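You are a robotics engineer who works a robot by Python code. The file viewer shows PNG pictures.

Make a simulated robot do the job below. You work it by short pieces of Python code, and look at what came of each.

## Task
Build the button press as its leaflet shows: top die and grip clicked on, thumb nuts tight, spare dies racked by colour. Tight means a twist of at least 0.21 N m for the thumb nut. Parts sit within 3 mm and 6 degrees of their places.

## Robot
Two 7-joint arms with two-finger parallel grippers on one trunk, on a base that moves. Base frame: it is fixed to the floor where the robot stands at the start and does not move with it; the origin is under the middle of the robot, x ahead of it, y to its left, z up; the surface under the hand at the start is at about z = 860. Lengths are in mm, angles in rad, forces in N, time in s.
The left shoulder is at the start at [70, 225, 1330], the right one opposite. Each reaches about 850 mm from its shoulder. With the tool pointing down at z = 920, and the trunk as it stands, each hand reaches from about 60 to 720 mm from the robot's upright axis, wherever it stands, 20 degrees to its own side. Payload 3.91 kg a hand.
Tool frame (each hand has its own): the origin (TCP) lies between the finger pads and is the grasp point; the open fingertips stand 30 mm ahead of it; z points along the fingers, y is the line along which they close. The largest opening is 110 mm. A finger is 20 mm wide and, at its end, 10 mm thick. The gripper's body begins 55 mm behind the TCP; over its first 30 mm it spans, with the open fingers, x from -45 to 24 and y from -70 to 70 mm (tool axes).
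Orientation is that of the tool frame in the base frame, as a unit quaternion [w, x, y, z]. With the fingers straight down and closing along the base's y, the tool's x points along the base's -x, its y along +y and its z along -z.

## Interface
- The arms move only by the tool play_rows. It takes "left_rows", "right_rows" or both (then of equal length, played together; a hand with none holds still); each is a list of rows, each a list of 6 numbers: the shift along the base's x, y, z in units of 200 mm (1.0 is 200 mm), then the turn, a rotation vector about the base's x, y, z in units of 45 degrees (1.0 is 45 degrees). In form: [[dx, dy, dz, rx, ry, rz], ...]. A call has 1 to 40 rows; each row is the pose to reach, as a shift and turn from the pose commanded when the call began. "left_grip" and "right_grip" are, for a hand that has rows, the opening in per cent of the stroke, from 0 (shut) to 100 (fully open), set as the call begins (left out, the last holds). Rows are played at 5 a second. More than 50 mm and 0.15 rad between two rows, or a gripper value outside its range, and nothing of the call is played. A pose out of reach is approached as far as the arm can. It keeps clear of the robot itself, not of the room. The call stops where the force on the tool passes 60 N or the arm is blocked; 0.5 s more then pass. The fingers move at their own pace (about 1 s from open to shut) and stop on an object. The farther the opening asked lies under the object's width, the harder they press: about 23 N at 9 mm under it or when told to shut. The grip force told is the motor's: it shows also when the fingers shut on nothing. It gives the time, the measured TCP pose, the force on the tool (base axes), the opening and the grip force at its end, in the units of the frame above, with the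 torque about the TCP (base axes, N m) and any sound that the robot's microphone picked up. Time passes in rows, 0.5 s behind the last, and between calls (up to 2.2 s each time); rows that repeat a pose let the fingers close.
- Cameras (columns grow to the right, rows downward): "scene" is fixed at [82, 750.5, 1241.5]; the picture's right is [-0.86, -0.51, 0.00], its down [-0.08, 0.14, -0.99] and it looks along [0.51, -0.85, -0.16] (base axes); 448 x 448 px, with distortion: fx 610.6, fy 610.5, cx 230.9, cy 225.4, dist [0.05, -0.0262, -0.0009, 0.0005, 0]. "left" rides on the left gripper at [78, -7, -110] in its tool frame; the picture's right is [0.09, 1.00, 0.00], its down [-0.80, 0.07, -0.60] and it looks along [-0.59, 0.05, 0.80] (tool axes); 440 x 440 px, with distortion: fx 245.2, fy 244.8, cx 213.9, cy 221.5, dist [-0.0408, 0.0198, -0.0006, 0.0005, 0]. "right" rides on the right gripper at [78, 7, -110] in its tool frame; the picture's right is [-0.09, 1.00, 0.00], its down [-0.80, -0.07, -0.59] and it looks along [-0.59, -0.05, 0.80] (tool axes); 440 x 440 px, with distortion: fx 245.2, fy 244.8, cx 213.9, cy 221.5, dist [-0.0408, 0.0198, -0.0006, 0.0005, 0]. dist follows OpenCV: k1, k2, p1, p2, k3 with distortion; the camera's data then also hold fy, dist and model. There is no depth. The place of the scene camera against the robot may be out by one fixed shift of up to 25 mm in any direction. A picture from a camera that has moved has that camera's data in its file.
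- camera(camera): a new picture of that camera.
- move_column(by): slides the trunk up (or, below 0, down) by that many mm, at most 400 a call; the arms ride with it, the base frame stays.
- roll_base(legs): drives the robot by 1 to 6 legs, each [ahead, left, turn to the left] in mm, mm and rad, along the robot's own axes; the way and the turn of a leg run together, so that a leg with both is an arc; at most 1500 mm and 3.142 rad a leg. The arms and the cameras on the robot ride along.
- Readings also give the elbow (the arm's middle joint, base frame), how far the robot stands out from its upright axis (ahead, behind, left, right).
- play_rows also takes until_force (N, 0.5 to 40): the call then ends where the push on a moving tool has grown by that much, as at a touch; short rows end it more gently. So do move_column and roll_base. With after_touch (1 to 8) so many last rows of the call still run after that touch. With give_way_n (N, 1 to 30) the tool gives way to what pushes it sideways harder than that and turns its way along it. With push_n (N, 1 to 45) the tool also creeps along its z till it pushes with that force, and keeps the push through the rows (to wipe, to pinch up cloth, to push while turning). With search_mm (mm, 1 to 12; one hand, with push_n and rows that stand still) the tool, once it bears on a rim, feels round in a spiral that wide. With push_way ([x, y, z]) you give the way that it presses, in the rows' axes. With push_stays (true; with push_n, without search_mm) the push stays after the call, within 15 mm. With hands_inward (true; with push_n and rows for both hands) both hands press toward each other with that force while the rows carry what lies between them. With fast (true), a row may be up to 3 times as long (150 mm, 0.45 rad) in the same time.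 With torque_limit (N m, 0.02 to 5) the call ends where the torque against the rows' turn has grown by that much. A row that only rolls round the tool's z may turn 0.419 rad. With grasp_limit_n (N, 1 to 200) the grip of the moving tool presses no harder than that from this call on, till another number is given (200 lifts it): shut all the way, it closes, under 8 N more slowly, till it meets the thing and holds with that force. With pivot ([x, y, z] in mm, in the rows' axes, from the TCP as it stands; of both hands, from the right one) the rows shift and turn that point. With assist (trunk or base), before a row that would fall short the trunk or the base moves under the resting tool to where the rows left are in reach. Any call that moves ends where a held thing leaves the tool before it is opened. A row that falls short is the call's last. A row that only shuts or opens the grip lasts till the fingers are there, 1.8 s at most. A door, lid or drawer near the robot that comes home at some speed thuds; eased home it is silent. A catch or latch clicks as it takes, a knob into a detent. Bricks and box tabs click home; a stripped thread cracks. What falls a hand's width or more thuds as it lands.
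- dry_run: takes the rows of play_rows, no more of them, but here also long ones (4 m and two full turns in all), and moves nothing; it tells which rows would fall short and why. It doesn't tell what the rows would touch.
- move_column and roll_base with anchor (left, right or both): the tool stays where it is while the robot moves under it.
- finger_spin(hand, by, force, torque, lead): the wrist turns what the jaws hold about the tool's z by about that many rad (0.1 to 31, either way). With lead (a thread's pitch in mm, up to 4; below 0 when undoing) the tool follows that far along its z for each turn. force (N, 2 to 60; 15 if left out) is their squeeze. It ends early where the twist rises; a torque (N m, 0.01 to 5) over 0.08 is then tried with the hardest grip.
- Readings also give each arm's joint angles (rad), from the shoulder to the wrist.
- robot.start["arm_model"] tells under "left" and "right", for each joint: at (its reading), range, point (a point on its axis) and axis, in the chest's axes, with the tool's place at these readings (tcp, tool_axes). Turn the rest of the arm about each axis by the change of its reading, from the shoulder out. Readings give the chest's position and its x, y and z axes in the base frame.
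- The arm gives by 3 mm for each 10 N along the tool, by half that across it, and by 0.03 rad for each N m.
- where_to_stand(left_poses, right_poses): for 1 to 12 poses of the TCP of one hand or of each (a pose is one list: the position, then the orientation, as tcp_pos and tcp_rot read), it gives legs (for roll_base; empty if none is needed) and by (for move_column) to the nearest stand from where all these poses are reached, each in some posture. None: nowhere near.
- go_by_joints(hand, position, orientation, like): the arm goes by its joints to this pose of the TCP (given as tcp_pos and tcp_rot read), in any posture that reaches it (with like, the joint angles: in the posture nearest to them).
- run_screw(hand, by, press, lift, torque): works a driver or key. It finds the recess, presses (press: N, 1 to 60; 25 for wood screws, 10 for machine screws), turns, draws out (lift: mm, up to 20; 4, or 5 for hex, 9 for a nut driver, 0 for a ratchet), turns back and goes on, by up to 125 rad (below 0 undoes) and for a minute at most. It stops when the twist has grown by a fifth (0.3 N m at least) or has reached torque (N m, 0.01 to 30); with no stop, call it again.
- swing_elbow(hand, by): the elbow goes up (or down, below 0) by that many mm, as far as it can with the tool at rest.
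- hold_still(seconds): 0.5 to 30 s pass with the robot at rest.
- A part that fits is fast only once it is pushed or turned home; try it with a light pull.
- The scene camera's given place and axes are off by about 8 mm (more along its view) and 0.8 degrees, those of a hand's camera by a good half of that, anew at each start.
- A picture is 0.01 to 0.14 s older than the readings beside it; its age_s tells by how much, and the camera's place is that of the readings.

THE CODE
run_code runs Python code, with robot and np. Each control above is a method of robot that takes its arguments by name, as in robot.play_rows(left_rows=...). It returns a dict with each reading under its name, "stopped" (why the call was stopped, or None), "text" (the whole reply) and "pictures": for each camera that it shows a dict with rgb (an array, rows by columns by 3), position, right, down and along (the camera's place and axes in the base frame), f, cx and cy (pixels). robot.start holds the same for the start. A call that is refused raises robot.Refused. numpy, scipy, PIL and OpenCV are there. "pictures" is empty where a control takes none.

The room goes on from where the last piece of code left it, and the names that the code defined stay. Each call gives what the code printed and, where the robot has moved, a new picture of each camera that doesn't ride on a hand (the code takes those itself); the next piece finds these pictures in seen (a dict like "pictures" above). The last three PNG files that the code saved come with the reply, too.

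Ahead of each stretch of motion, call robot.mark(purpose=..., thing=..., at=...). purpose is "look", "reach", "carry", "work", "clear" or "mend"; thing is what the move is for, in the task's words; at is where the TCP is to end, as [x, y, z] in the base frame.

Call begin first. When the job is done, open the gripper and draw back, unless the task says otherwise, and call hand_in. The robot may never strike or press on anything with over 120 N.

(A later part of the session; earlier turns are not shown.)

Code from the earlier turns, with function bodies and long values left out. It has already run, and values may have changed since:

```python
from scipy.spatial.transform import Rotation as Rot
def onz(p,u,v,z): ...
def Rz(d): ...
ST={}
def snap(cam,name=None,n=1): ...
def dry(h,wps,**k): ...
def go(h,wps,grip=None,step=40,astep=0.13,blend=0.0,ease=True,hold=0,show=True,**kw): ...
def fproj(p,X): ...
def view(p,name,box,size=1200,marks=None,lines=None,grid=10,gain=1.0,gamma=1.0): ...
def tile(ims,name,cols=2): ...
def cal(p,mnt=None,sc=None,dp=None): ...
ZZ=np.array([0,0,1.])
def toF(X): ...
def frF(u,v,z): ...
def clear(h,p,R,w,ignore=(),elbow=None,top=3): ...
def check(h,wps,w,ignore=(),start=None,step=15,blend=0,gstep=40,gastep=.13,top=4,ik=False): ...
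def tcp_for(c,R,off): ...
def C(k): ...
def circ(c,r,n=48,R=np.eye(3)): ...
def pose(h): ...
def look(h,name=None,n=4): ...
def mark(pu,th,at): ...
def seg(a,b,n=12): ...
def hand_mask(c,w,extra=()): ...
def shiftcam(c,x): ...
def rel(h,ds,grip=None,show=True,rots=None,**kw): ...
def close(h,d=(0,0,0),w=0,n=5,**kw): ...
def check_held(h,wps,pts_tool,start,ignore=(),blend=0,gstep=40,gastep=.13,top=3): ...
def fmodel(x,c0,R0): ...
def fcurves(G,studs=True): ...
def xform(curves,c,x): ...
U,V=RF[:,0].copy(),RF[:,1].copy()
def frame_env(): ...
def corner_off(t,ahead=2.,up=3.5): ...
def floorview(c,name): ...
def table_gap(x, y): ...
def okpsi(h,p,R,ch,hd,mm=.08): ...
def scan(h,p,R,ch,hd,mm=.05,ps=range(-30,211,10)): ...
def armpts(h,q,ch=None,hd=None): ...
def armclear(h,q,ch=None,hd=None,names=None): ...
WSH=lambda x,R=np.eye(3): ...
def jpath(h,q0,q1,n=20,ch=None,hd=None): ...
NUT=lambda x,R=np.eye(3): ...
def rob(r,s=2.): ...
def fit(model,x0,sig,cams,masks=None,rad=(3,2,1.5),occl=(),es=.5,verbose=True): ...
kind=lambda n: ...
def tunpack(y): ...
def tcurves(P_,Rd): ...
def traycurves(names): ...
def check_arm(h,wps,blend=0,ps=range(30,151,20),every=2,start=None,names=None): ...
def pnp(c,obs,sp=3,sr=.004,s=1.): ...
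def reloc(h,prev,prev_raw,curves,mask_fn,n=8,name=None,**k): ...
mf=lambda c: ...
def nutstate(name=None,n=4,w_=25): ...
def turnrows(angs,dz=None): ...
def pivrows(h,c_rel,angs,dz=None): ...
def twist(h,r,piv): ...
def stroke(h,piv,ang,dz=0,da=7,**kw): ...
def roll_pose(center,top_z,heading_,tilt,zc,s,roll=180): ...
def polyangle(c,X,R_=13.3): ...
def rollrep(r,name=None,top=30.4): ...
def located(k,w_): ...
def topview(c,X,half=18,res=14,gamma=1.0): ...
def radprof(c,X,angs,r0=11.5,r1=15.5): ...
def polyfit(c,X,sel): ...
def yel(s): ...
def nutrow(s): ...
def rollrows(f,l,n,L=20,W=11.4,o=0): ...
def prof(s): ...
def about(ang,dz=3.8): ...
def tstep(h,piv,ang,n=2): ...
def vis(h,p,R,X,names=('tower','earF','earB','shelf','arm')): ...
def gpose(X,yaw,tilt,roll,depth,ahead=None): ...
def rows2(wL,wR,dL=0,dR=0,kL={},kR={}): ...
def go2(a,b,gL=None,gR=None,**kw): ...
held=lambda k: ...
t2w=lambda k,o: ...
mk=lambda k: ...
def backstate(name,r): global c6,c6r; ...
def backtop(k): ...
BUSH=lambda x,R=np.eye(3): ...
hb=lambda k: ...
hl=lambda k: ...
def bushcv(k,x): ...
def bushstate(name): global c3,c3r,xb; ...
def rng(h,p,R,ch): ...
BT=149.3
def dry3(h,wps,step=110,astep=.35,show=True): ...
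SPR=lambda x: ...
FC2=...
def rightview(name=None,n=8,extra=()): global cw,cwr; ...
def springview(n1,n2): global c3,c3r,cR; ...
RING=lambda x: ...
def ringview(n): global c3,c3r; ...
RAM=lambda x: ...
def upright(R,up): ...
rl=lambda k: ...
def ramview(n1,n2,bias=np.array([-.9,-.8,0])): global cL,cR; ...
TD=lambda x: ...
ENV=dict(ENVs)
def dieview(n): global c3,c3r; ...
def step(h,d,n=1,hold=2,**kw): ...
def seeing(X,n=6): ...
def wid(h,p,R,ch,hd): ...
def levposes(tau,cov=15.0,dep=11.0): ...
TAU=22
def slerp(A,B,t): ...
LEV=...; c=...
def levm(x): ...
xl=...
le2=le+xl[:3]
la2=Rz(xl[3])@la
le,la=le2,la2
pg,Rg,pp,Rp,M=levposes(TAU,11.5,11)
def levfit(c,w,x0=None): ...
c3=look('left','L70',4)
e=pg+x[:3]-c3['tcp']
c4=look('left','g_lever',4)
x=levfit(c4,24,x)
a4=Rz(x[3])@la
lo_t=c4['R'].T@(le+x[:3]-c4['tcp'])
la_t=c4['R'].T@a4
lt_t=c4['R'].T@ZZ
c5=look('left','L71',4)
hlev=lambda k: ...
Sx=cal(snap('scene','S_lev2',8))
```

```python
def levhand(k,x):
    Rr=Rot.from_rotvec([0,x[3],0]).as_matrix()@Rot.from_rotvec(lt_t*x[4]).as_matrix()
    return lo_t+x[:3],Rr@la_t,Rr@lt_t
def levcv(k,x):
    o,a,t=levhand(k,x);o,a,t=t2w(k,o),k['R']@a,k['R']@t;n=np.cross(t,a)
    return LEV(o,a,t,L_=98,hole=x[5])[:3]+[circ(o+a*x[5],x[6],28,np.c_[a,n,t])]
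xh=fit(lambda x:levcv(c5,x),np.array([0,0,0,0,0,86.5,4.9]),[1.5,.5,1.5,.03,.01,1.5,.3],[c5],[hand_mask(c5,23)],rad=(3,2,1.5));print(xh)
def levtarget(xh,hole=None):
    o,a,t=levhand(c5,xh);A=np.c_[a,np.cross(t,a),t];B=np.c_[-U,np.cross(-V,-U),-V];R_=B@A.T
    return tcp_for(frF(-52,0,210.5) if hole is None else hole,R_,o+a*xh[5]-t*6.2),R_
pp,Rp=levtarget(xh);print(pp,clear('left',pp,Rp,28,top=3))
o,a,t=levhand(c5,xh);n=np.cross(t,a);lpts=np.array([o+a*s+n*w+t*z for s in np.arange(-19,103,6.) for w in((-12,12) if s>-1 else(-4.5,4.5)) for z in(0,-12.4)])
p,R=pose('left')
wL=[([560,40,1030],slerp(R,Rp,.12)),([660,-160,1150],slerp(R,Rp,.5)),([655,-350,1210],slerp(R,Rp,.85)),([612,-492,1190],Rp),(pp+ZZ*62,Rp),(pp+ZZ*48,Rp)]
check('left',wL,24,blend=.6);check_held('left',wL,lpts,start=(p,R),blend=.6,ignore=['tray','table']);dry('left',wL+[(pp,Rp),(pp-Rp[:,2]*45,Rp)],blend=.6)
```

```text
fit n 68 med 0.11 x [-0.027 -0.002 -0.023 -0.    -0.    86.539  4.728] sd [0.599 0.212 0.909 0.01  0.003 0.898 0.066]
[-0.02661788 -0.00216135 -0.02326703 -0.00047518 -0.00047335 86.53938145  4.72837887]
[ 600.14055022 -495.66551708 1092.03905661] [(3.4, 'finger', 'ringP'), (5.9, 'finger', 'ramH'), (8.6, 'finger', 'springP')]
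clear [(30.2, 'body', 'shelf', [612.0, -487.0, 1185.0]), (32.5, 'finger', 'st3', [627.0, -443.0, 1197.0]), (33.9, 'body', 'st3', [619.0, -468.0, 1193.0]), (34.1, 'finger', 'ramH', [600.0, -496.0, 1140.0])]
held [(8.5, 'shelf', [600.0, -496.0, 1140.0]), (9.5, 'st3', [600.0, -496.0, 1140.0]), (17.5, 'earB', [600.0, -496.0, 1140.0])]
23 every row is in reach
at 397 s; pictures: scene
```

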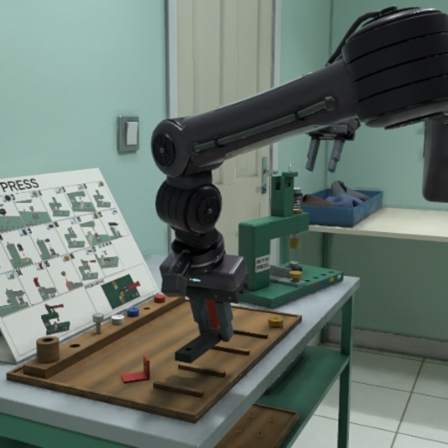

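```python
mark('carry','lever',pp);r=go('left',wL,blend=.6,step=36)
c=look('left','L72',4)
TWC=[seg(frF(-69.6,-17.1,z0),frF(-69.6,-17.1,z1),20) for z0,z1 in((146,226),)]+[seg(frF(-34,-17.1,146),frF(-34,-17.1,226),20),circ(frF(-52,-17.1,211),4.7,24,np.c_[U,ZZ,-V])]
cR=rightview('R53',16,extra=[np.vstack([circ(frF(0,0,z),17,12) for z in(150,200)])])
xh=fit(lambda x:levcv(c,x),xh,[.5,.3,.5,.03,.01,.3,.1],[c],[hand_mask(c,23)],rad=(4,2,1.5));print(xh)
tile([view(c,None,(60,0,400,270),1200,lines=[fproj(c,k) for k in FC2+TWC+levcv(c,xh)],gamma=.7,grid=20),view(cR,None,(175,190,255,265),650,gamma=.7)],'a.png')
```

```text
t=401.9 stop=None left p=[ 602.00449728 -496.88682172 1139.39911977] z=[ 0.853 -0.522 -0.   ] x=[ 0.522  0.853 -0.01 ] F=[0.0, -0.4, -2.0] M=[-0.06, 0.02, -0.02] w=23.7 gf=22.9 q=[1.35, -0.0, -2.12, 1.94, 1.36, -1.08, -0.97]
  >> left joints allow a turn about the tool's z of: [4.887, -4.712]
fit n 68 med 0.13 x [-0.167 -0.007  0.237 -0.001  0.001 86.425  4.755] sd [0.237 0.186 0.344 0.007 0.002 0.259 0.061]
[-0.16663997 -0.0072015   0.23669353 -0.00093069  0.00084172 86.42521265  4.7551083 ]
at 402 s; pictures: scene
```

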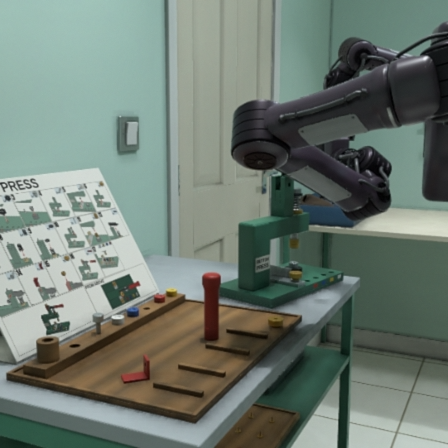

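View /workdir/runs/start0/a.png

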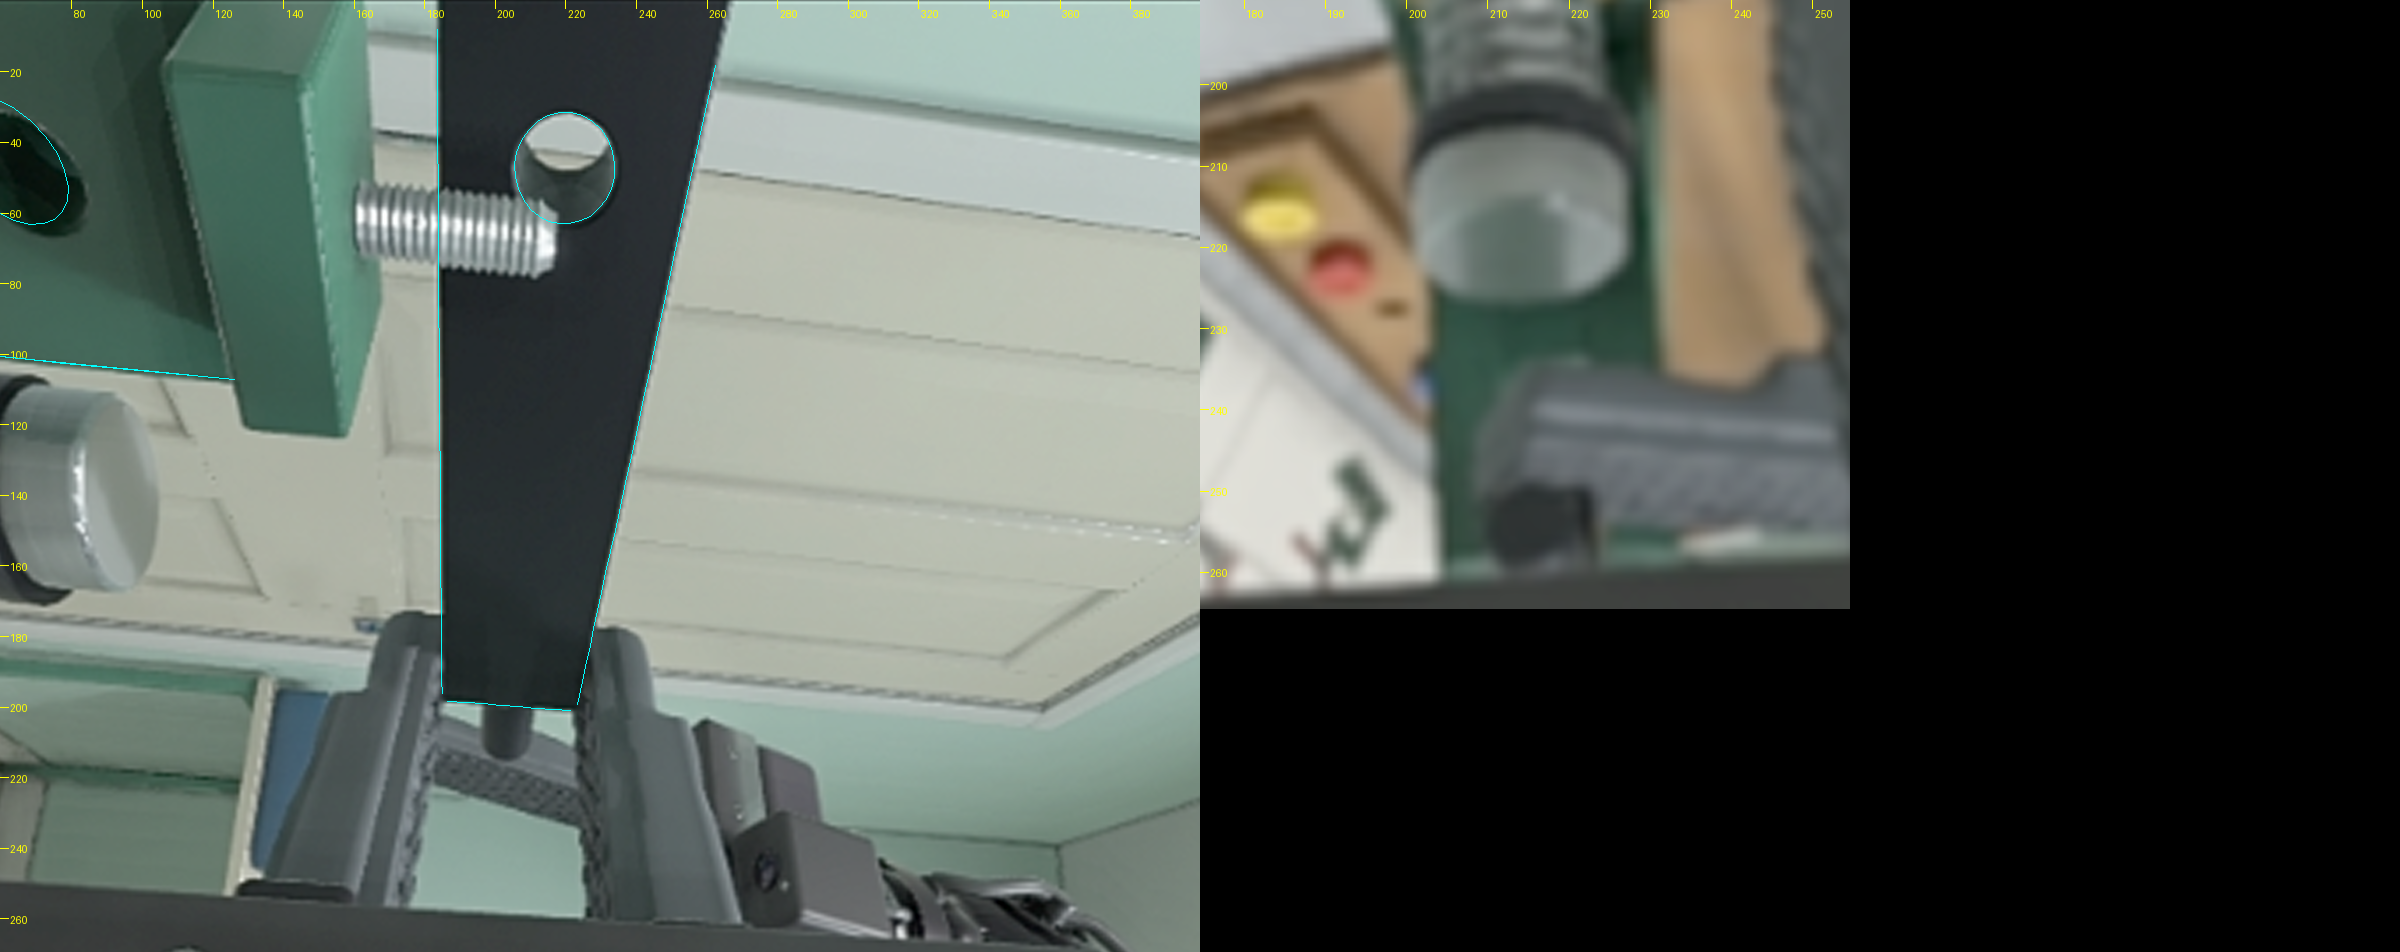

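```python
def sg(a,b,n=12): return seg(frF(*a),frF(*b),n)
FV=np.c_[U,ZZ,-V]
def towercv(q):
    u0,u1,vf,z0,z1,hz,hu,hr=q
    return [sg((u0+1,vf,z1),(u1-1,vf,z1)),sg((u0+1,vf,z0),(u1-1,vf,z0)),sg((u0,vf,z0+1),(u0,vf,z1-1),6),sg((u1,vf,z0+1),(u1,vf,z1-1),6),sg((u1,vf+1,z1),(u1,-8,z1),8),sg((u0,vf+1,z1),(u0,-8,z1),8),circ(frF(hu,-17.1,hz),hr,28,FV)]
tq=np.array([-66,-38,-30,229,238,211,-52,4.7])
stud=[sg((-52+s*3,-18.5,240),(-52+s*3,-18.5,255),6) for s in(-1,1)]
base_=[sg((-34,-17.1,146),(-34,-17.1,224),24),sg((-69.6,-17.1,146),(-69.6,-17.1,226),24),circ(frF(0,0,198),13.55,40),circ(frF(0,0,BT),16.87,40),sg((-68,-17.1,141.2),(-36,-17.1,141.2))]
view(c,'a.png',(0,0,240,210),1500,lines=[fproj(c,k) for k in towercv(tq)+stud+base_],gamma=.7,grid=20)
Xs=t2w(c,(lambda o,a,t:o-a*19-t*6.2)(*levhand(c,xh)));print(toF(Xs).ravel(),fproj(cR,Xs[None]))
```

```text
[ 54.62570741   2.45265318 257.59221456] [[211.05134237 253.5036181 ]]
at 402 s; pictures: a.png
```

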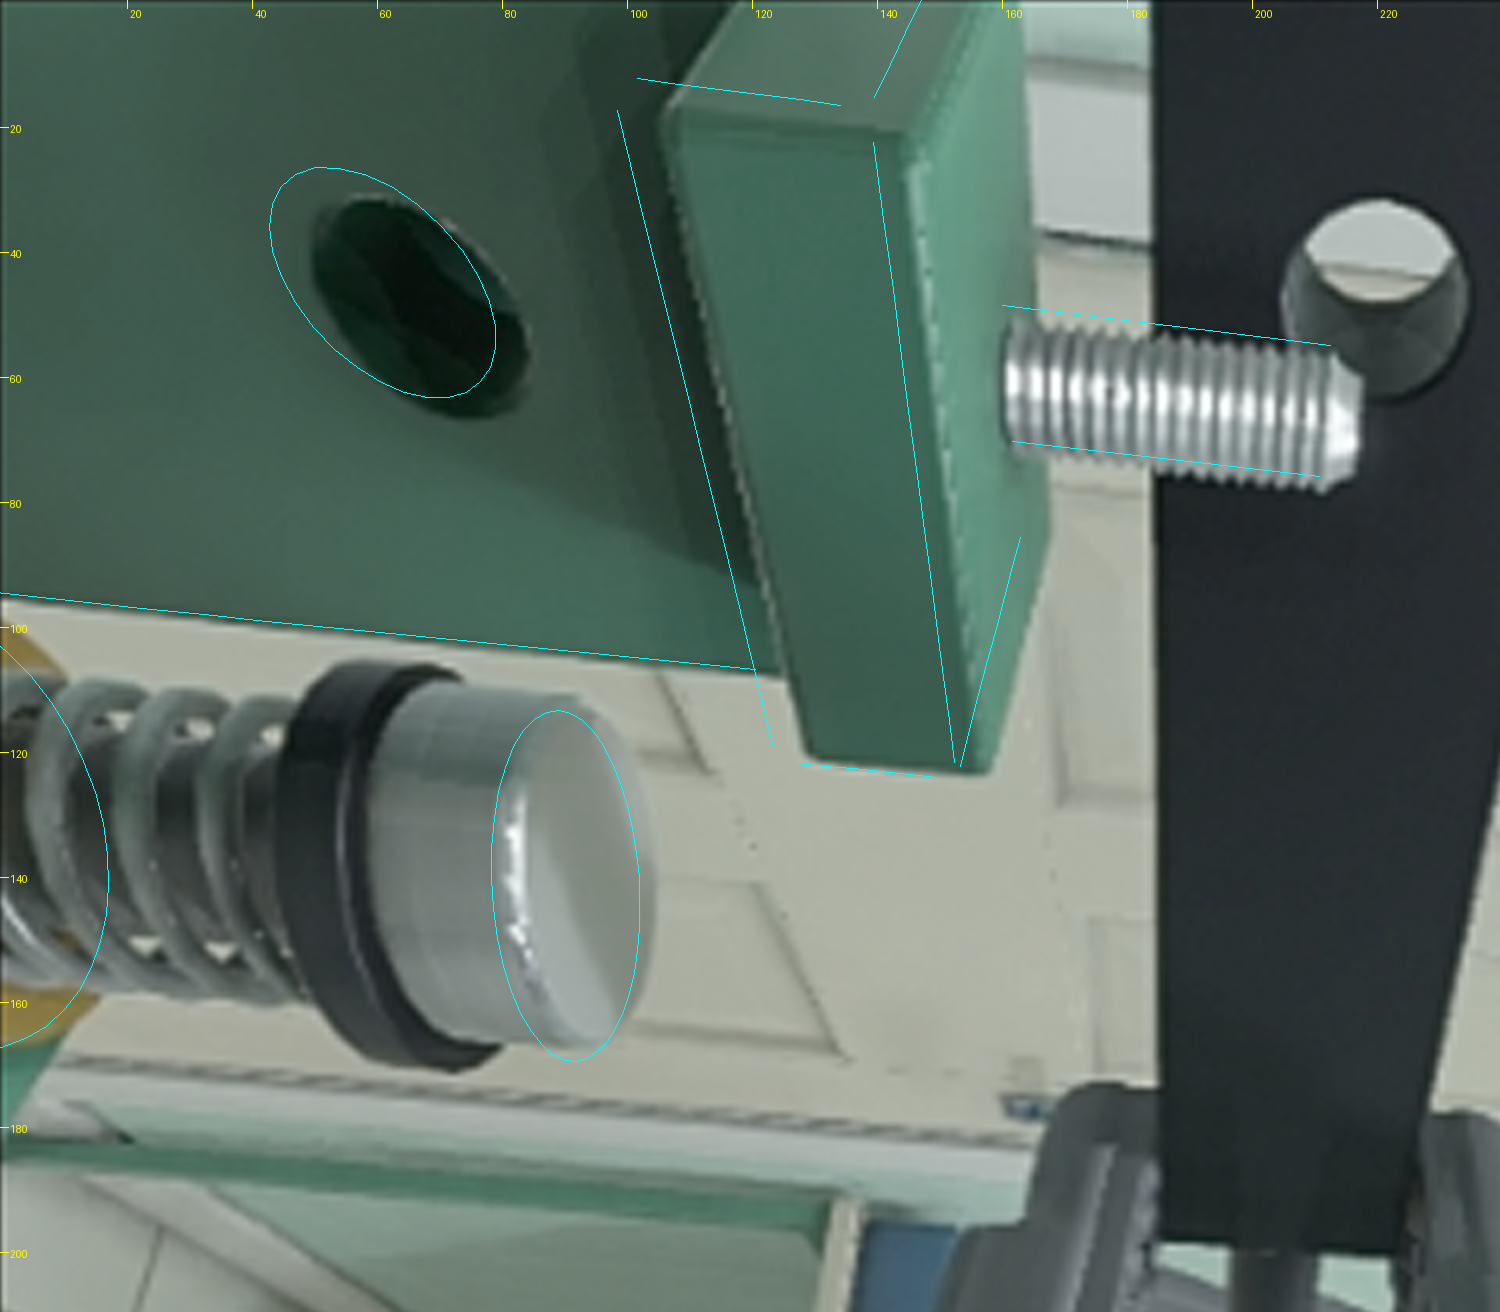

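```python
def towerall(q): return towercv(q[:8])+[sg((q[6]+s*2.9*.87,-18.5-s*2.9*.5,240),(q[6]+s*2.9*.87,-18.5-s*2.9*.5,254),6) for s in(-1,1)]+[sg((-34,-17.1,146),(-34,-17.1,224),24),circ(frF(0,0,q[8]),13.55,40)]
tq0=np.r_[tq,198]
def fittower(c,x0,tq_,sq,rad=(5,3,1.5),mask=None):
    x=fit(lambda x:xform(towerall(x[6:]),c,x[:6]),np.r_[x0,tq_],[1.5]*3+[.003]*3+list(sq),[c],[hand_mask(c,23) if mask is None else mask],rad=rad,verbose=False)
    return shiftcam(c,x[:6]),x
c2,x=fittower(c,np.r_[-V*2.4-ZZ*1,0,0,0],tq0,[.6,.6,.6,.7,.7,.7,.4,.2,.7]);print(x.round(2))
def levstate(k):
    o,a,t=levhand(k,xh);H=t2w(k,o+a*xh[5]-t*6.2);S_=t2w(k,o-a*19-t*6.2)
    print('hole',toF(H).ravel().round(2),'stub',toF(S_).ravel().round(2),'roll %.2f'%np.degrees((k['R']@t)[2]),'stub in right cam',fproj(cR,S_[None])[0].round(1));return H,S_
H,S_=levstate(c2)
view(c2,'a.png',(0,0,240,210),1300,lines=[fproj(c2,k) for k in towerall(x[6:])],gamma=.7,grid=20)
view(cR,'b.png',(195,235,235,265),800,gamma=.6,lines=[fproj(cR,circ(S_,4.5,24,np.c_[V,ZZ,U]))])
```

```text
[ -1.66   1.75  -0.63   0.    -0.    -0.   -66.17 -38.11 -29.77 229.13 238.28 210.86 -51.94   4.65 197.65]
hole [-52.24   0.42 256.89] stub [ 53.18   0.5  256.85] roll 0.16 stub in right cam [213.7 253.1]
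at 402 s; pictures: a.png, b.png
```

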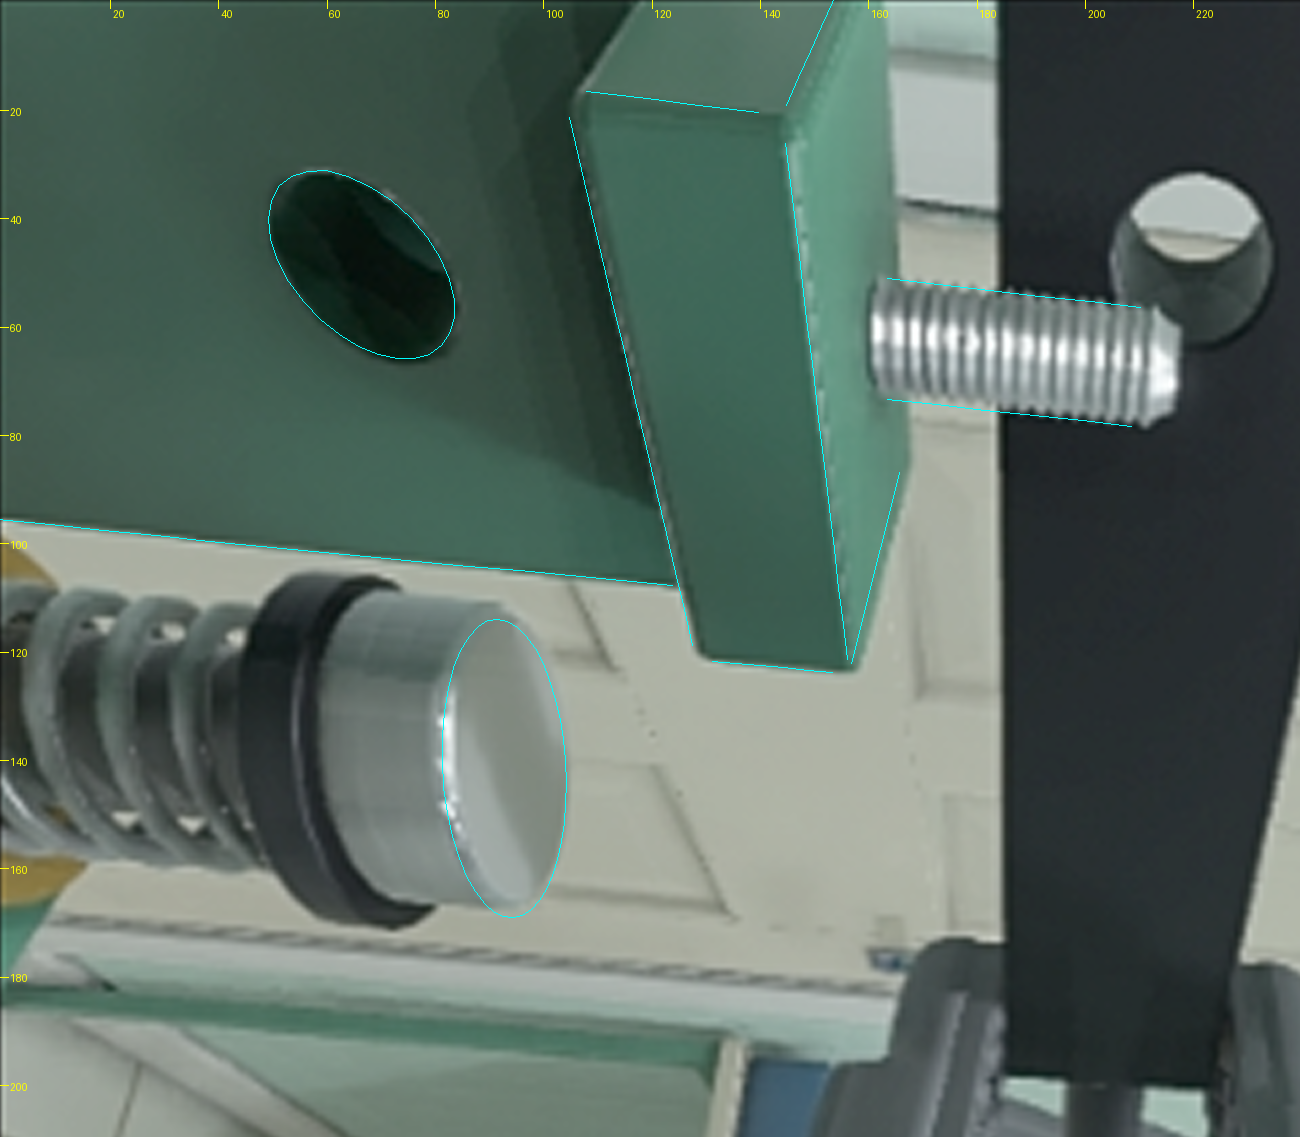

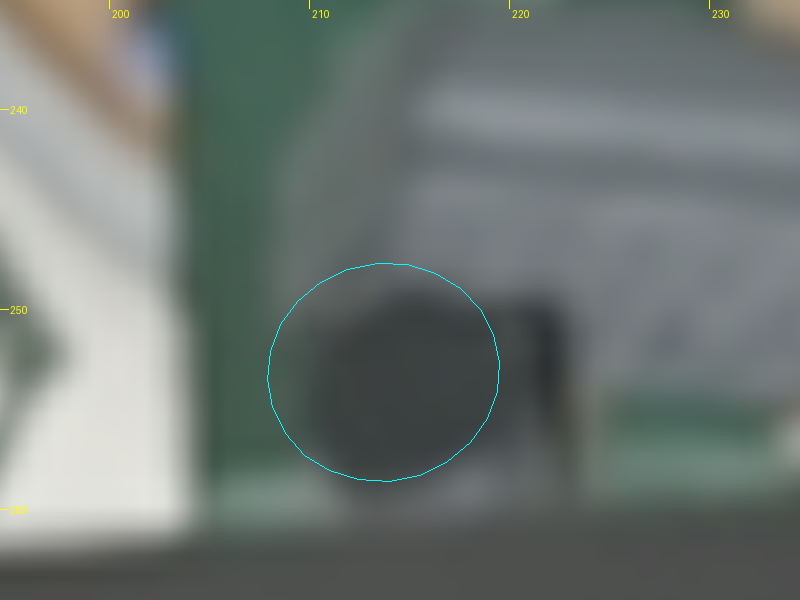

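```python
import inspect
pl=snap('left',None,4);pr=snap('right',None,4);ps=snap('scene',None,4)
tile([view(pl,None,(0,0,440,440),620,grid=40),view(pr,None,(0,0,440,440),620,grid=40),view(ps,None,(0,0,448,448),620,grid=40)],'a.png',3)
print(ST['text'] if 'text' in ST else {k:v for k,v in ST.items() if k!='pictures'})
levstate(c2);print(xh)
```

```text
{'stopped': None, 't': 401.9, 'left_tcp_pos': [601.5, -496.8, 1140.2], 'left_tcp_rot': [0.618, 0.615, 0.349, 0.343], 'left_ft_force': [0.0, -0.4, -2.0], 'left_moment': [-0.06, 0.02, -0.02], 'left_gripper_width': 23.7, 'left_gripper_force': 22.9, 'left_joint angles': [1.347, -0.003, -2.124, 1.939, 1.363, -1.077, -0.967], 'left_elbow': [519.8, -106.1, 1208.2], 'right_tcp_pos': [612.0, -591.1, 1141.7], 'right_tcp_rot': [0.158, -0.634, 0.744, 0.141], 'right_ft_force': [0.0, -0.2, -0.4], 'right_moment': [0.0, 0.02, 0.01], 'right_gripper_width': 48.5, 'right_gripper_force': 0.0, 'right_joint angles': [2.321, 1.398, -2.028, 2.07, -1.407, 0.501, 0.998], 'right_elbow': [348.8, -845.2, 1328.0], 'trunk travel left (down, up)': [-779.0, 161.0], 'robot x, y, heading': [175.2, -344.5, 0.091], 'stands out': [466.0, 265.0, 288.0, 591.0], 'chest position': [182.2, -344.5, 1284.2], 'chest axes': [[0.9962, 0.0872, -0.0035], [-0.0872, 0.9962, 0.0021], [0.0037, -0.0018, 1.0]], 'arm_model': {'left': {'at': [-0.02269, 2.46615, 0.08517, 1.79734, -1.33884, 0.87354, 1.95896], 'range': [[-1.15192, 2.96706], [-0.40143, 2.56563], [-2.56563, 2.56563], [0.03491, 2.51327], [-1.46608, 1.46608], [-2.00713, 2.00713], [-3.00197, 3.00197]], 'point': [[65.8, 155.0, 0.4], [65.8, 225.0, 0.4], [67.1, 281.2, 70.6], [90.3, 411.2, 235.2], [371.0, 364.6, 209.9], [393.1, 417.8, 161.9], [393.4, 417.8, 106.9]], 'axis': [[0.0, -1.0, 0.0], [0.9998, 0.0, -0.0195], [-0.0152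, -0.6253, -0.7803], [0.073, 0.7776, -0.6245], [-0.2389, -0.5943, -0.7679], [-0.9256, 0.3785, -0.005], [-0.0054, 0.0, 1.0]], 'slides': [False, False, False, False, False, False, False], 'tcp': [394.1, 417.8, -28.1], 'tool_axes': [[-1.0, 0.0, -0.0054], [0.0, 1.0, 0.0], [0.0054, 0.0, -1.0]]}, 'right': {'at': [-0.32952, 2.4, 0.25813, 1.77395, -1.17775, 0.71087, 2.17677], 'range': [[-1.15192, 2.96706], [-0.40143, 2.56563], [-2.56563, 2.56563], [0.03491, 2.51327], [-1.46608, 1.46608], [-2.00713, 2.00713], [-3.00197, 3.00197]], 'point': [[65.8, -155.0, 0.4], [65.8, -225.0, 0.4], [87.1, -285.8, 63.3], [156.1, -423.9, 207.0], [422.1, -345.0, 139.0], [450.3, -385.2, 82.3], [450.7, -385.1, 27.3]], 'axis': [[0.0, -1.0, 0.0], [-0.9472, 0.0, 0.3207], [0.2365, -0.6755, 0.6984], [-0.0325, 0.7129, 0.7005], [0.4276, -0.6236, 0.6545], [0.8221, 0.5693, 0.0053], [0.0059, 0.0009, -1.0]], 'slides': [False, False, False, False, False, False, False], 'tcp': [451.5, -385.0, -107.7], 'tool_axes': [[-1.0, 0.0003, -0.0059], [0.0003, 1.0, 0.0009], [0.0059, 0.0009, -1.0]]}}, "left joints allow a turn about the tool's z of": [4.887, -4.712], 'left_mean force': [0.09, -3.0, 1.97], 'right_mean force': [0.11, 0.02, -0.05], 'stopped in row 9 (left hand)': "the force on the tool changed by as much as was asked; the commanded pose now lies on the row's line, as far along as the tool got", 'stopped in row 13 (left hand)': "the force on the tool changed by as much as was asked; the commanded pose now lies on the row's line, as far along as the tool got", 'stopped in row 8 (left hand)': "the force on the tool changed by as much as was asked; the commanded pose now lies on the row's line, as far along as the tool got", 'stopped in row 12 (left hand)': "the force on the tool changed by as much as was asked; the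 commanded pose now lies on the row's line, as far along as the tool got", 'stopped in row 7 (left hand)': "the force on the tool changed by as much as was asked; the commanded pose now lies on the row's line, as far along as the tool got", "right joints allow a turn about the tool's z of": [1.92, -4.014], 'stopped in row 9 (right hand)': "the force on the tool changed by as much as was asked; the commanded pose now lies on the row's line, as far along as the tool got", 'stopped in row 14 (right hand)': "the force on the tool changed by as much as was asked; the commanded pose now lies on the row's line, as far along as the tool got", 'stopped in row 11 (left hand)': "the force on the tool changed by as much as was asked; the commanded pose now lies on the row's line, as far along as the tool got", 'stopped in row 6 (left hand)': 'the torque grew by the amount asked; the commanded pose is now the measured one', 'stopped in row 6 (right hand)': "the force on the tool changed by as much as was asked; the commanded pose now lies on the row's line, as far along as the tool got", 'stopped in row 8 (right hand)': "the force on the tool changed by as much as was asked; the commanded pose now lies on the row's line, as far along as the tool got", 'stopped in row 5 (right hand)': "the force on the tool changed by as much as was asked; the commanded pose now lies on the row's line, as far along as the tool got", 'stopped in row 12 (right hand)': "the force on the tool changed by as much as was asked; the commanded pose now lies on the row's line, as far along as the tool got", 'stopped in row 5 (left hand)': "the force on the tool changed by as much as was asked; the commanded pose now lies on the row's line, as far along as the tool got", 'heard': 'snap'}
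hole [-52.24   0.42 256.89] stub [ 53.18   0.5  256.85] roll 0.16 stub in right cam [213.7 253.1]
[-0.16663997 -0.0072015   0.23669353 -0.00093069  0.00084172 86.42521265  4.7551083 ]
at 402 s; pictures: a.png
```

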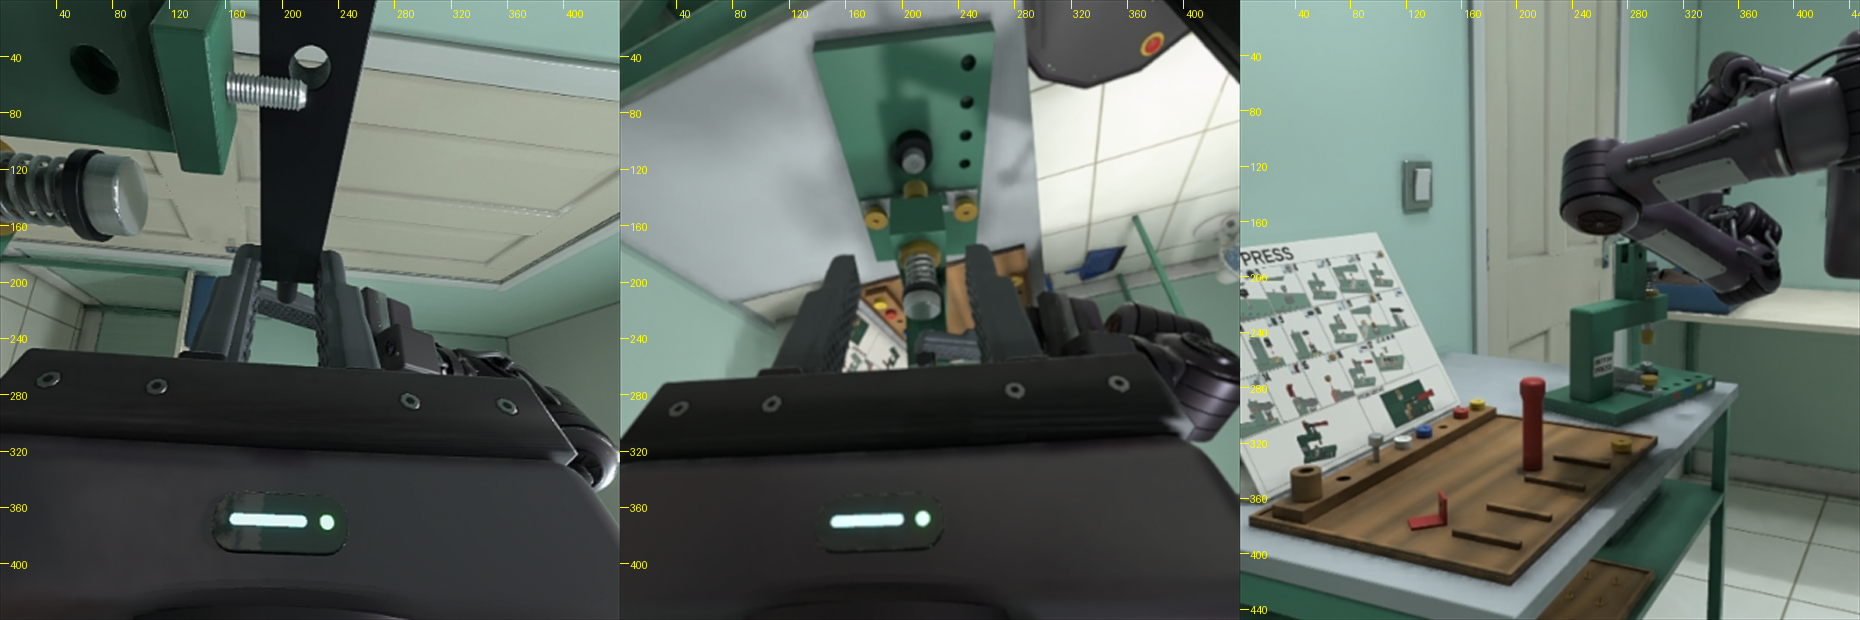

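```python
p,R=pose('left');mark('carry','lever',p-ZZ*46)
r=rel('left',[-ZZ*z for z in [1.5,4,7,10,13,16,19,23,27,31,35,38,40,41]],until_force=4)
cprev,craw=c2,c
c=look('left','lv1',6)
x0=np.r_[cprev['tcp']-craw['tcp'],Rot.from_matrix(cprev['R']@craw['R'].T).as_rotvec()]
print(x,x0)
pr=snap('right',None,4)
tile([view(c,None,(0,0,300,300),900,grid=20),view(pr,None,(140,140,300,300),900,grid=20)],'a.png',2)
```

```text
t=403.4 stop=stopped in row 5 (left hand): the force on the tool changed by as much as was asked; the commanded pose now lies on the row's line, as far along as the tool got left p=[ 600.14335512 -497.49907684 1134.2260078 ] z=[ 0.854 -0.521  0.   ] x=[ 0.521  0.854 -0.008] F=[0.7, 0.1, -0.3] M=[0.01, 0.01, -0.04] w=23.7 gf=22.7 q=[1.25, 0.02, -2.07, 1.93, 1.34, -1.01, -1.04]
  >> left joints allow a turn about the tool's z of: [4.887, -4.712]
  >> stopped in row 5 (left hand): the force on the tool changed by as much as was asked; the commanded pose now lies on the row's line, as far along as the tool got
[ -1.66395058   1.75465633  -0.63101196   0.00355055  -0.00092023  -0.00091155 -66.17296341 -38.10940764 -29.76763934 229.12825065 238.2788297  210.86113685 -51.93900121   4.65276176 197.64975722] [-1.66395058  1.75465633 -0.63101196  0.00355055 -0.00092023 -0.00091155]
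at 403 s; pictures: scene, a.png
```

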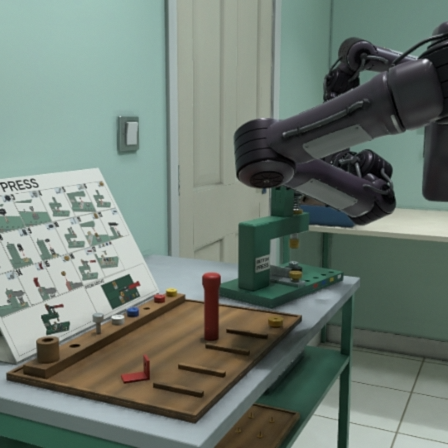

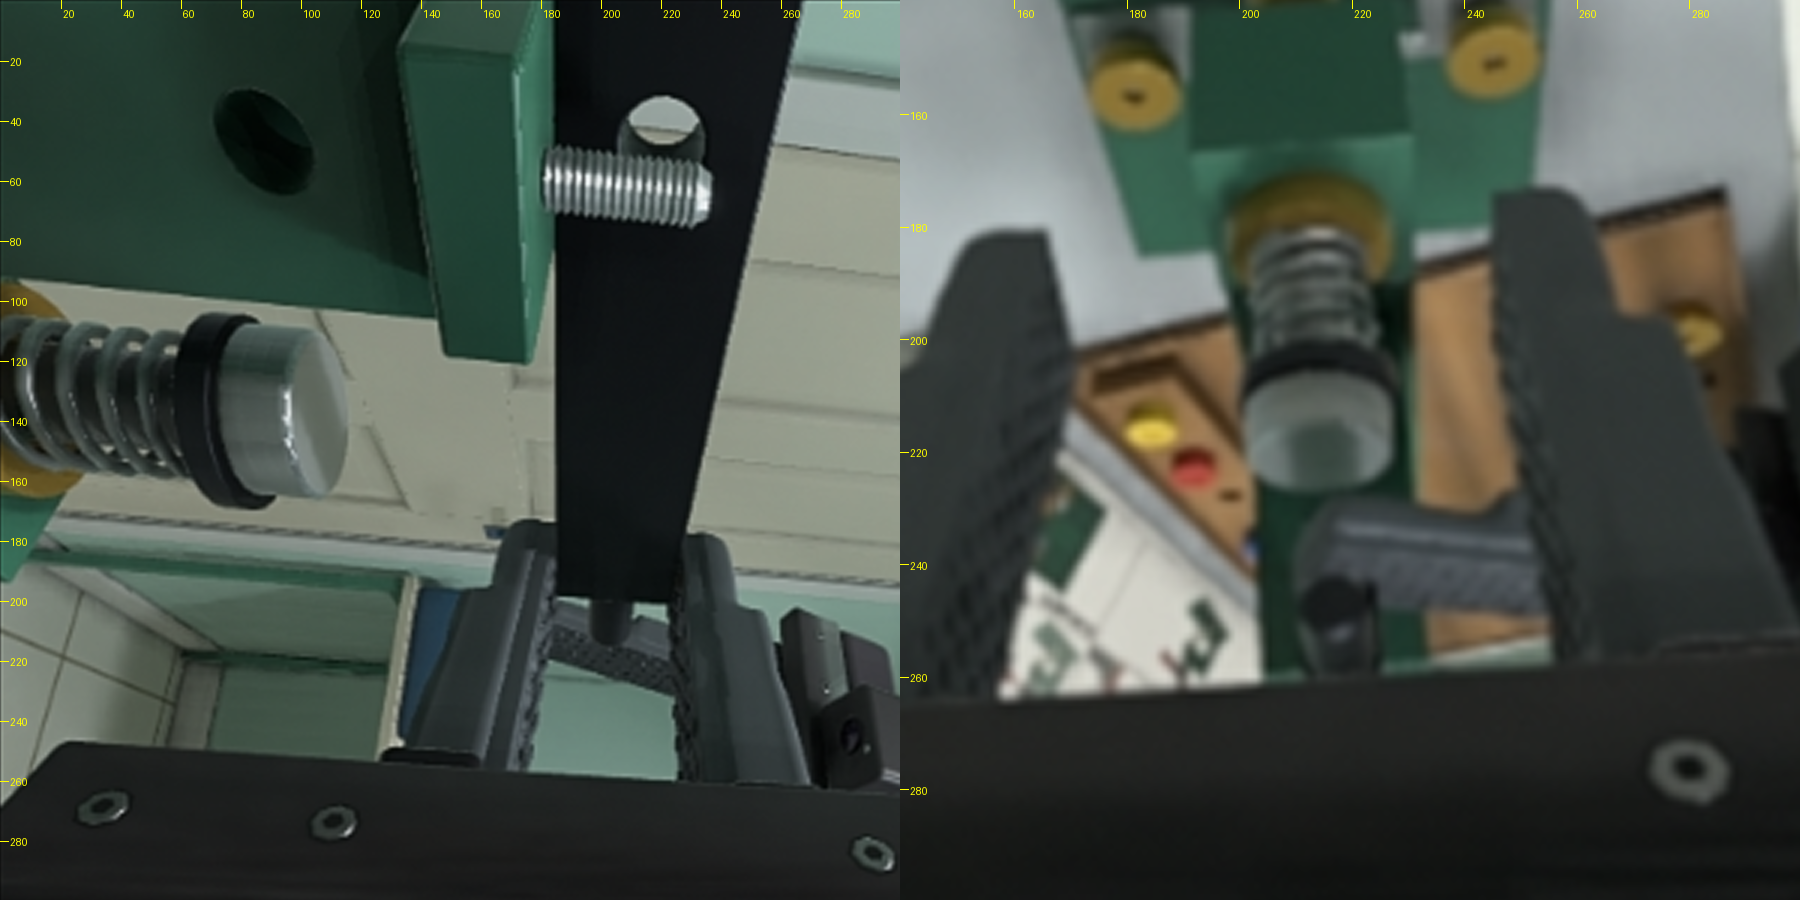

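```python
xt=x.copy()
c2,x=fittower(c,x0,xt[6:],[.05]*9)
print(x.round(3))
def levfit(k,x0_,sig=(.3,.3,.3,.01,.01,.05,.05)):
    return fit(lambda q:levcv(k,q),x0_,list(sig),[k],[None],rad=(3,2,1.5),verbose=False)
levstate(c2)
```

```text
[ -1.837   1.975  -1.781   0.005  -0.002  -0.002 -66.183 -38.106 -29.765 229.134 238.278 210.86  -51.932   4.652 197.646]
hole [-51.67  -1.41 251.11] stub [ 53.75  -1.26 250.66] roll 0.06 stub in right cam [215.5 245.2]
at 403 s; pictures: none, as the robot has not moved
```

```python
def relook(name=None,n=6):
    global c,c2,x
    x0=np.r_[c2['tcp']-c['tcp'],Rot.from_matrix(c2['R']@c['R'].T).as_rotvec()]
    c=look('left',name,n);c2,x=fittower(c,x0,xt[6:],[.05]*9);print('off',x[:6].round(3));return c2
p,R=pose('left');mark('carry','lever',p-ZZ*40+V*1.5)
cr=V*1.7
r=rel('left',[cr*.7+ZZ*.6,cr+ZZ*.6,cr]+[cr-ZZ*z for z in [1.5,3.5,5.5]],until_force=4)
relook('lv2');levstate(c2)
```

```text
t=404.9 stop=None left p=[ 601.26212162 -497.67137192 1129.1401995 ] z=[ 0.853 -0.522  0.   ] x=[ 0.522  0.853 -0.011] F=[-0.2, -0.2, -1.4] M=[-0.11, 0.07, -0.01] w=23.7 gf=22.9 q=[1.13, 0.07, -1.98, 1.94, 1.27, -0.92, -1.11]
  >> left joints allow a turn about the tool's z of: [4.712, -4.538]
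off [-0.708  3.036 -2.148  0.005 -0.002 -0.003]
hole [-52.13   0.54 245.86] stub [ 53.29   0.36 245.66] roll 0.12 stub in right cam [213.1 239.8]
at 405 s; pictures: scene
```

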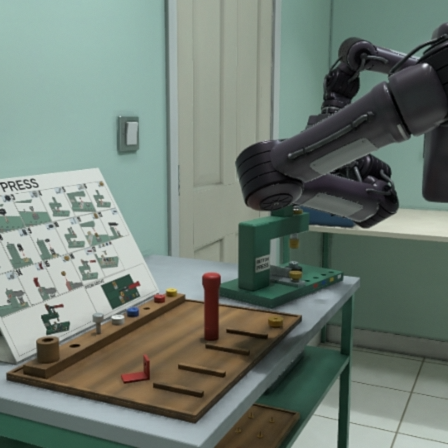

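```python
print(ST['left_elbow'])
cr=-V*.2
r=rel('left',[cr-ZZ*z for z in [1.5,3.5,6,9,13,17,21,25,28,30,31]],until_force=4)
relook('lv3');levstate(c2);print(ST['left_elbow'])
pr=snap('right',None,4)
tile([view(c,None,(100,0,400,300),900,grid=20),view(pr,None,(140,140,300,300),900,grid=20)],'a.png',2)
```

```text
[495.4, -84.6, 1146.5]
t=407.3 stop=None left p=[ 601.72066193 -498.24678758 1098.11487887] z=[ 0.853 -0.521 -0.001] x=[ 0.521  0.853 -0.01 ] F=[0.3, 0.4, -1.4] M=[-0.06, 0.03, -0.03] w=23.7 gf=22.9 q=[1.02, 0.09, -1.98, 1.88, 1.25, -0.82, -1.11]
  >> left joints allow a turn about the tool's z of: [2.269, -4.887]
off [-1.254  3.554 -2.493  0.005 -0.003 -0.002]
hole [-52.36   0.15 214.25] stub [ 53.06   0.25 213.91] roll 0.10 stub in right cam [211.5 206.2]
[478.2, -80.5, 1120.2]
at 407 s; pictures: scene, a.png
```

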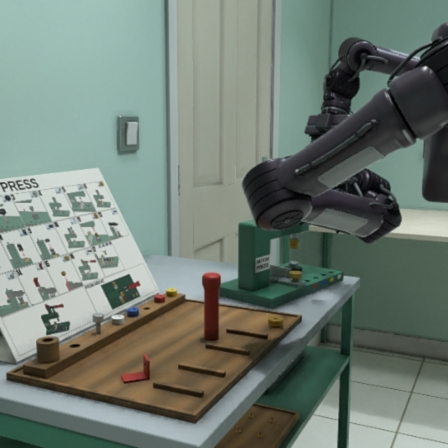

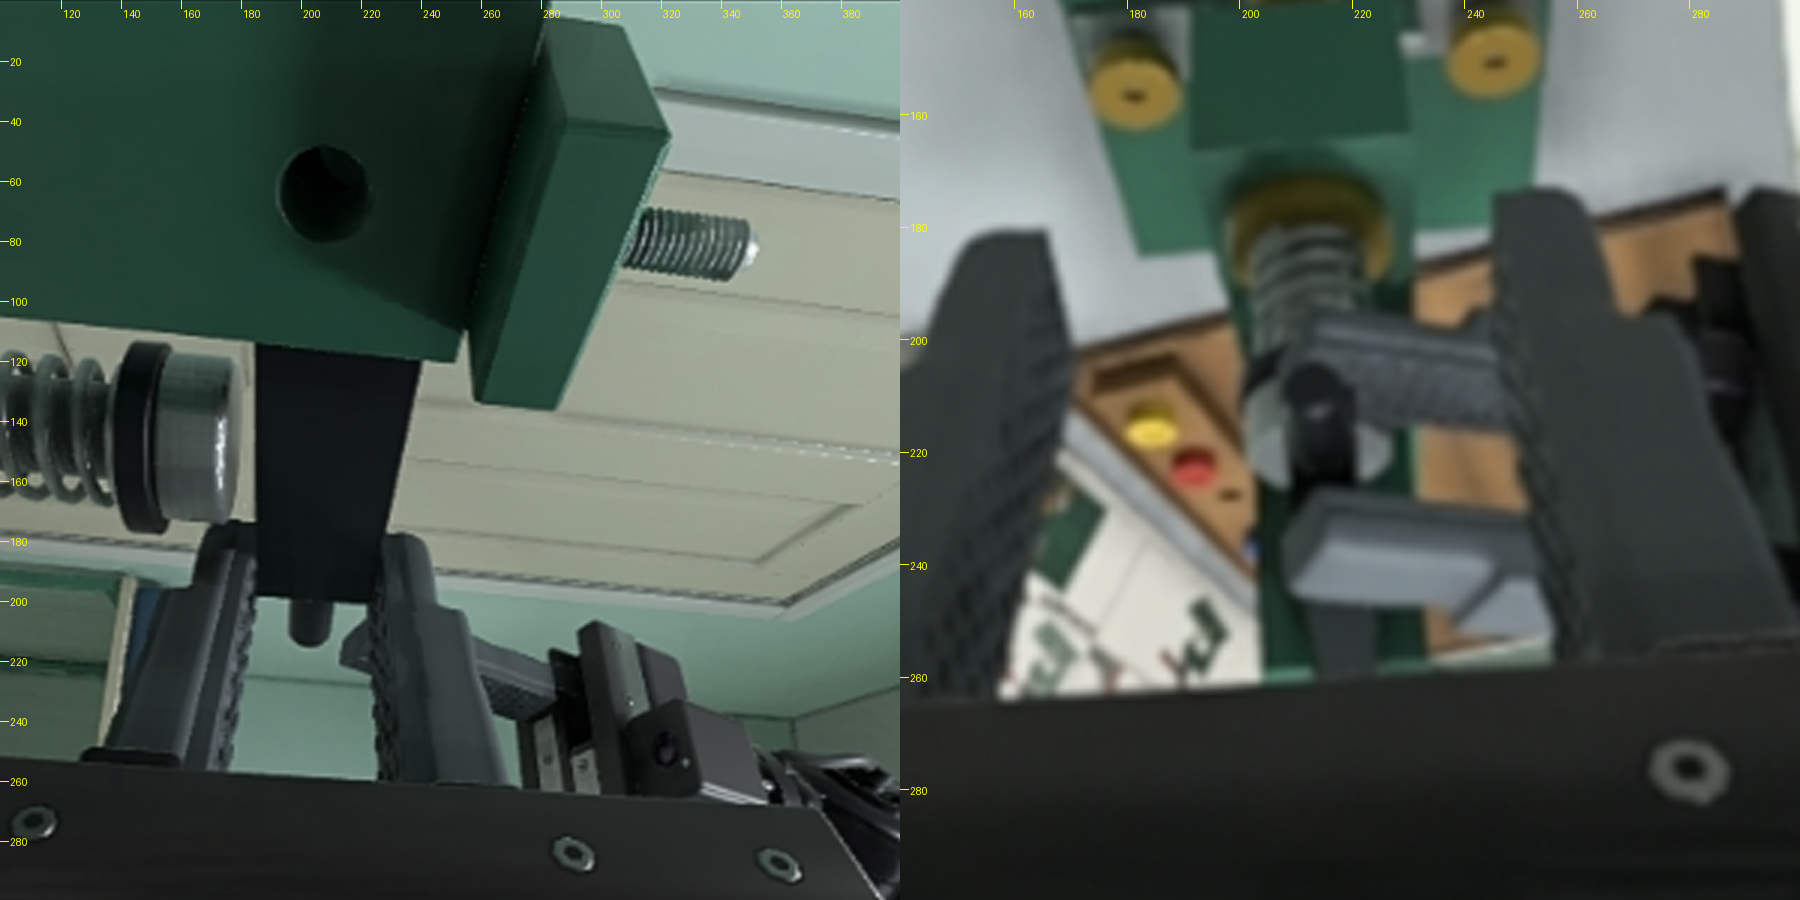

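```python
cr=U*.4
r=rel('left',[cr-ZZ*z for z in [1.2,2.4,3.4,4.4,5.4,6.2]],until_force=3)
relook('lv4',10);levstate(c2);print(ST['left_elbow'])
pr=snap('right',None,4)
tile([view(c,None,(160,20,260,120),900,grid=10,gamma=.45),view(c,None,(120,90,260,230),900,grid=10,gamma=.7)],'a.png',2)
```

```text
t=409.2 stop=stopped in row 6 (left hand): the force on the tool changed by as much as was asked; the commanded pose now lies on the row's line, as far along as the tool got left p=[ 601.38149494 -497.9725126  1094.54123295] z=[ 0.853 -0.521  0.   ] x=[ 0.521  0.853 -0.005] F=[1.2, 0.0, 1.5] M=[0.02, -0.05, -0.07] w=23.7 gf=23.0 q=[1.01, 0.09, -1.98, 1.87, 1.24, -0.81, -1.11]
  >> left joints allow a turn about the tool's z of: [2.094, -4.887]
  >> stopped in row 6 (left hand): the force on the tool changed by as much as was asked; the commanded pose now lies on the row's line, as far along as the tool got
off [-1.706  2.645 -3.053  0.004 -0.003 -0.001]
hole [-52.04   0.02 210.53] stub [ 53.39   0.24 209.96] roll -0.06 stub in right cam [211.2 202.1]
[476.9, -81.7, 1117.8]
at 409 s; pictures: scene, a.png
```

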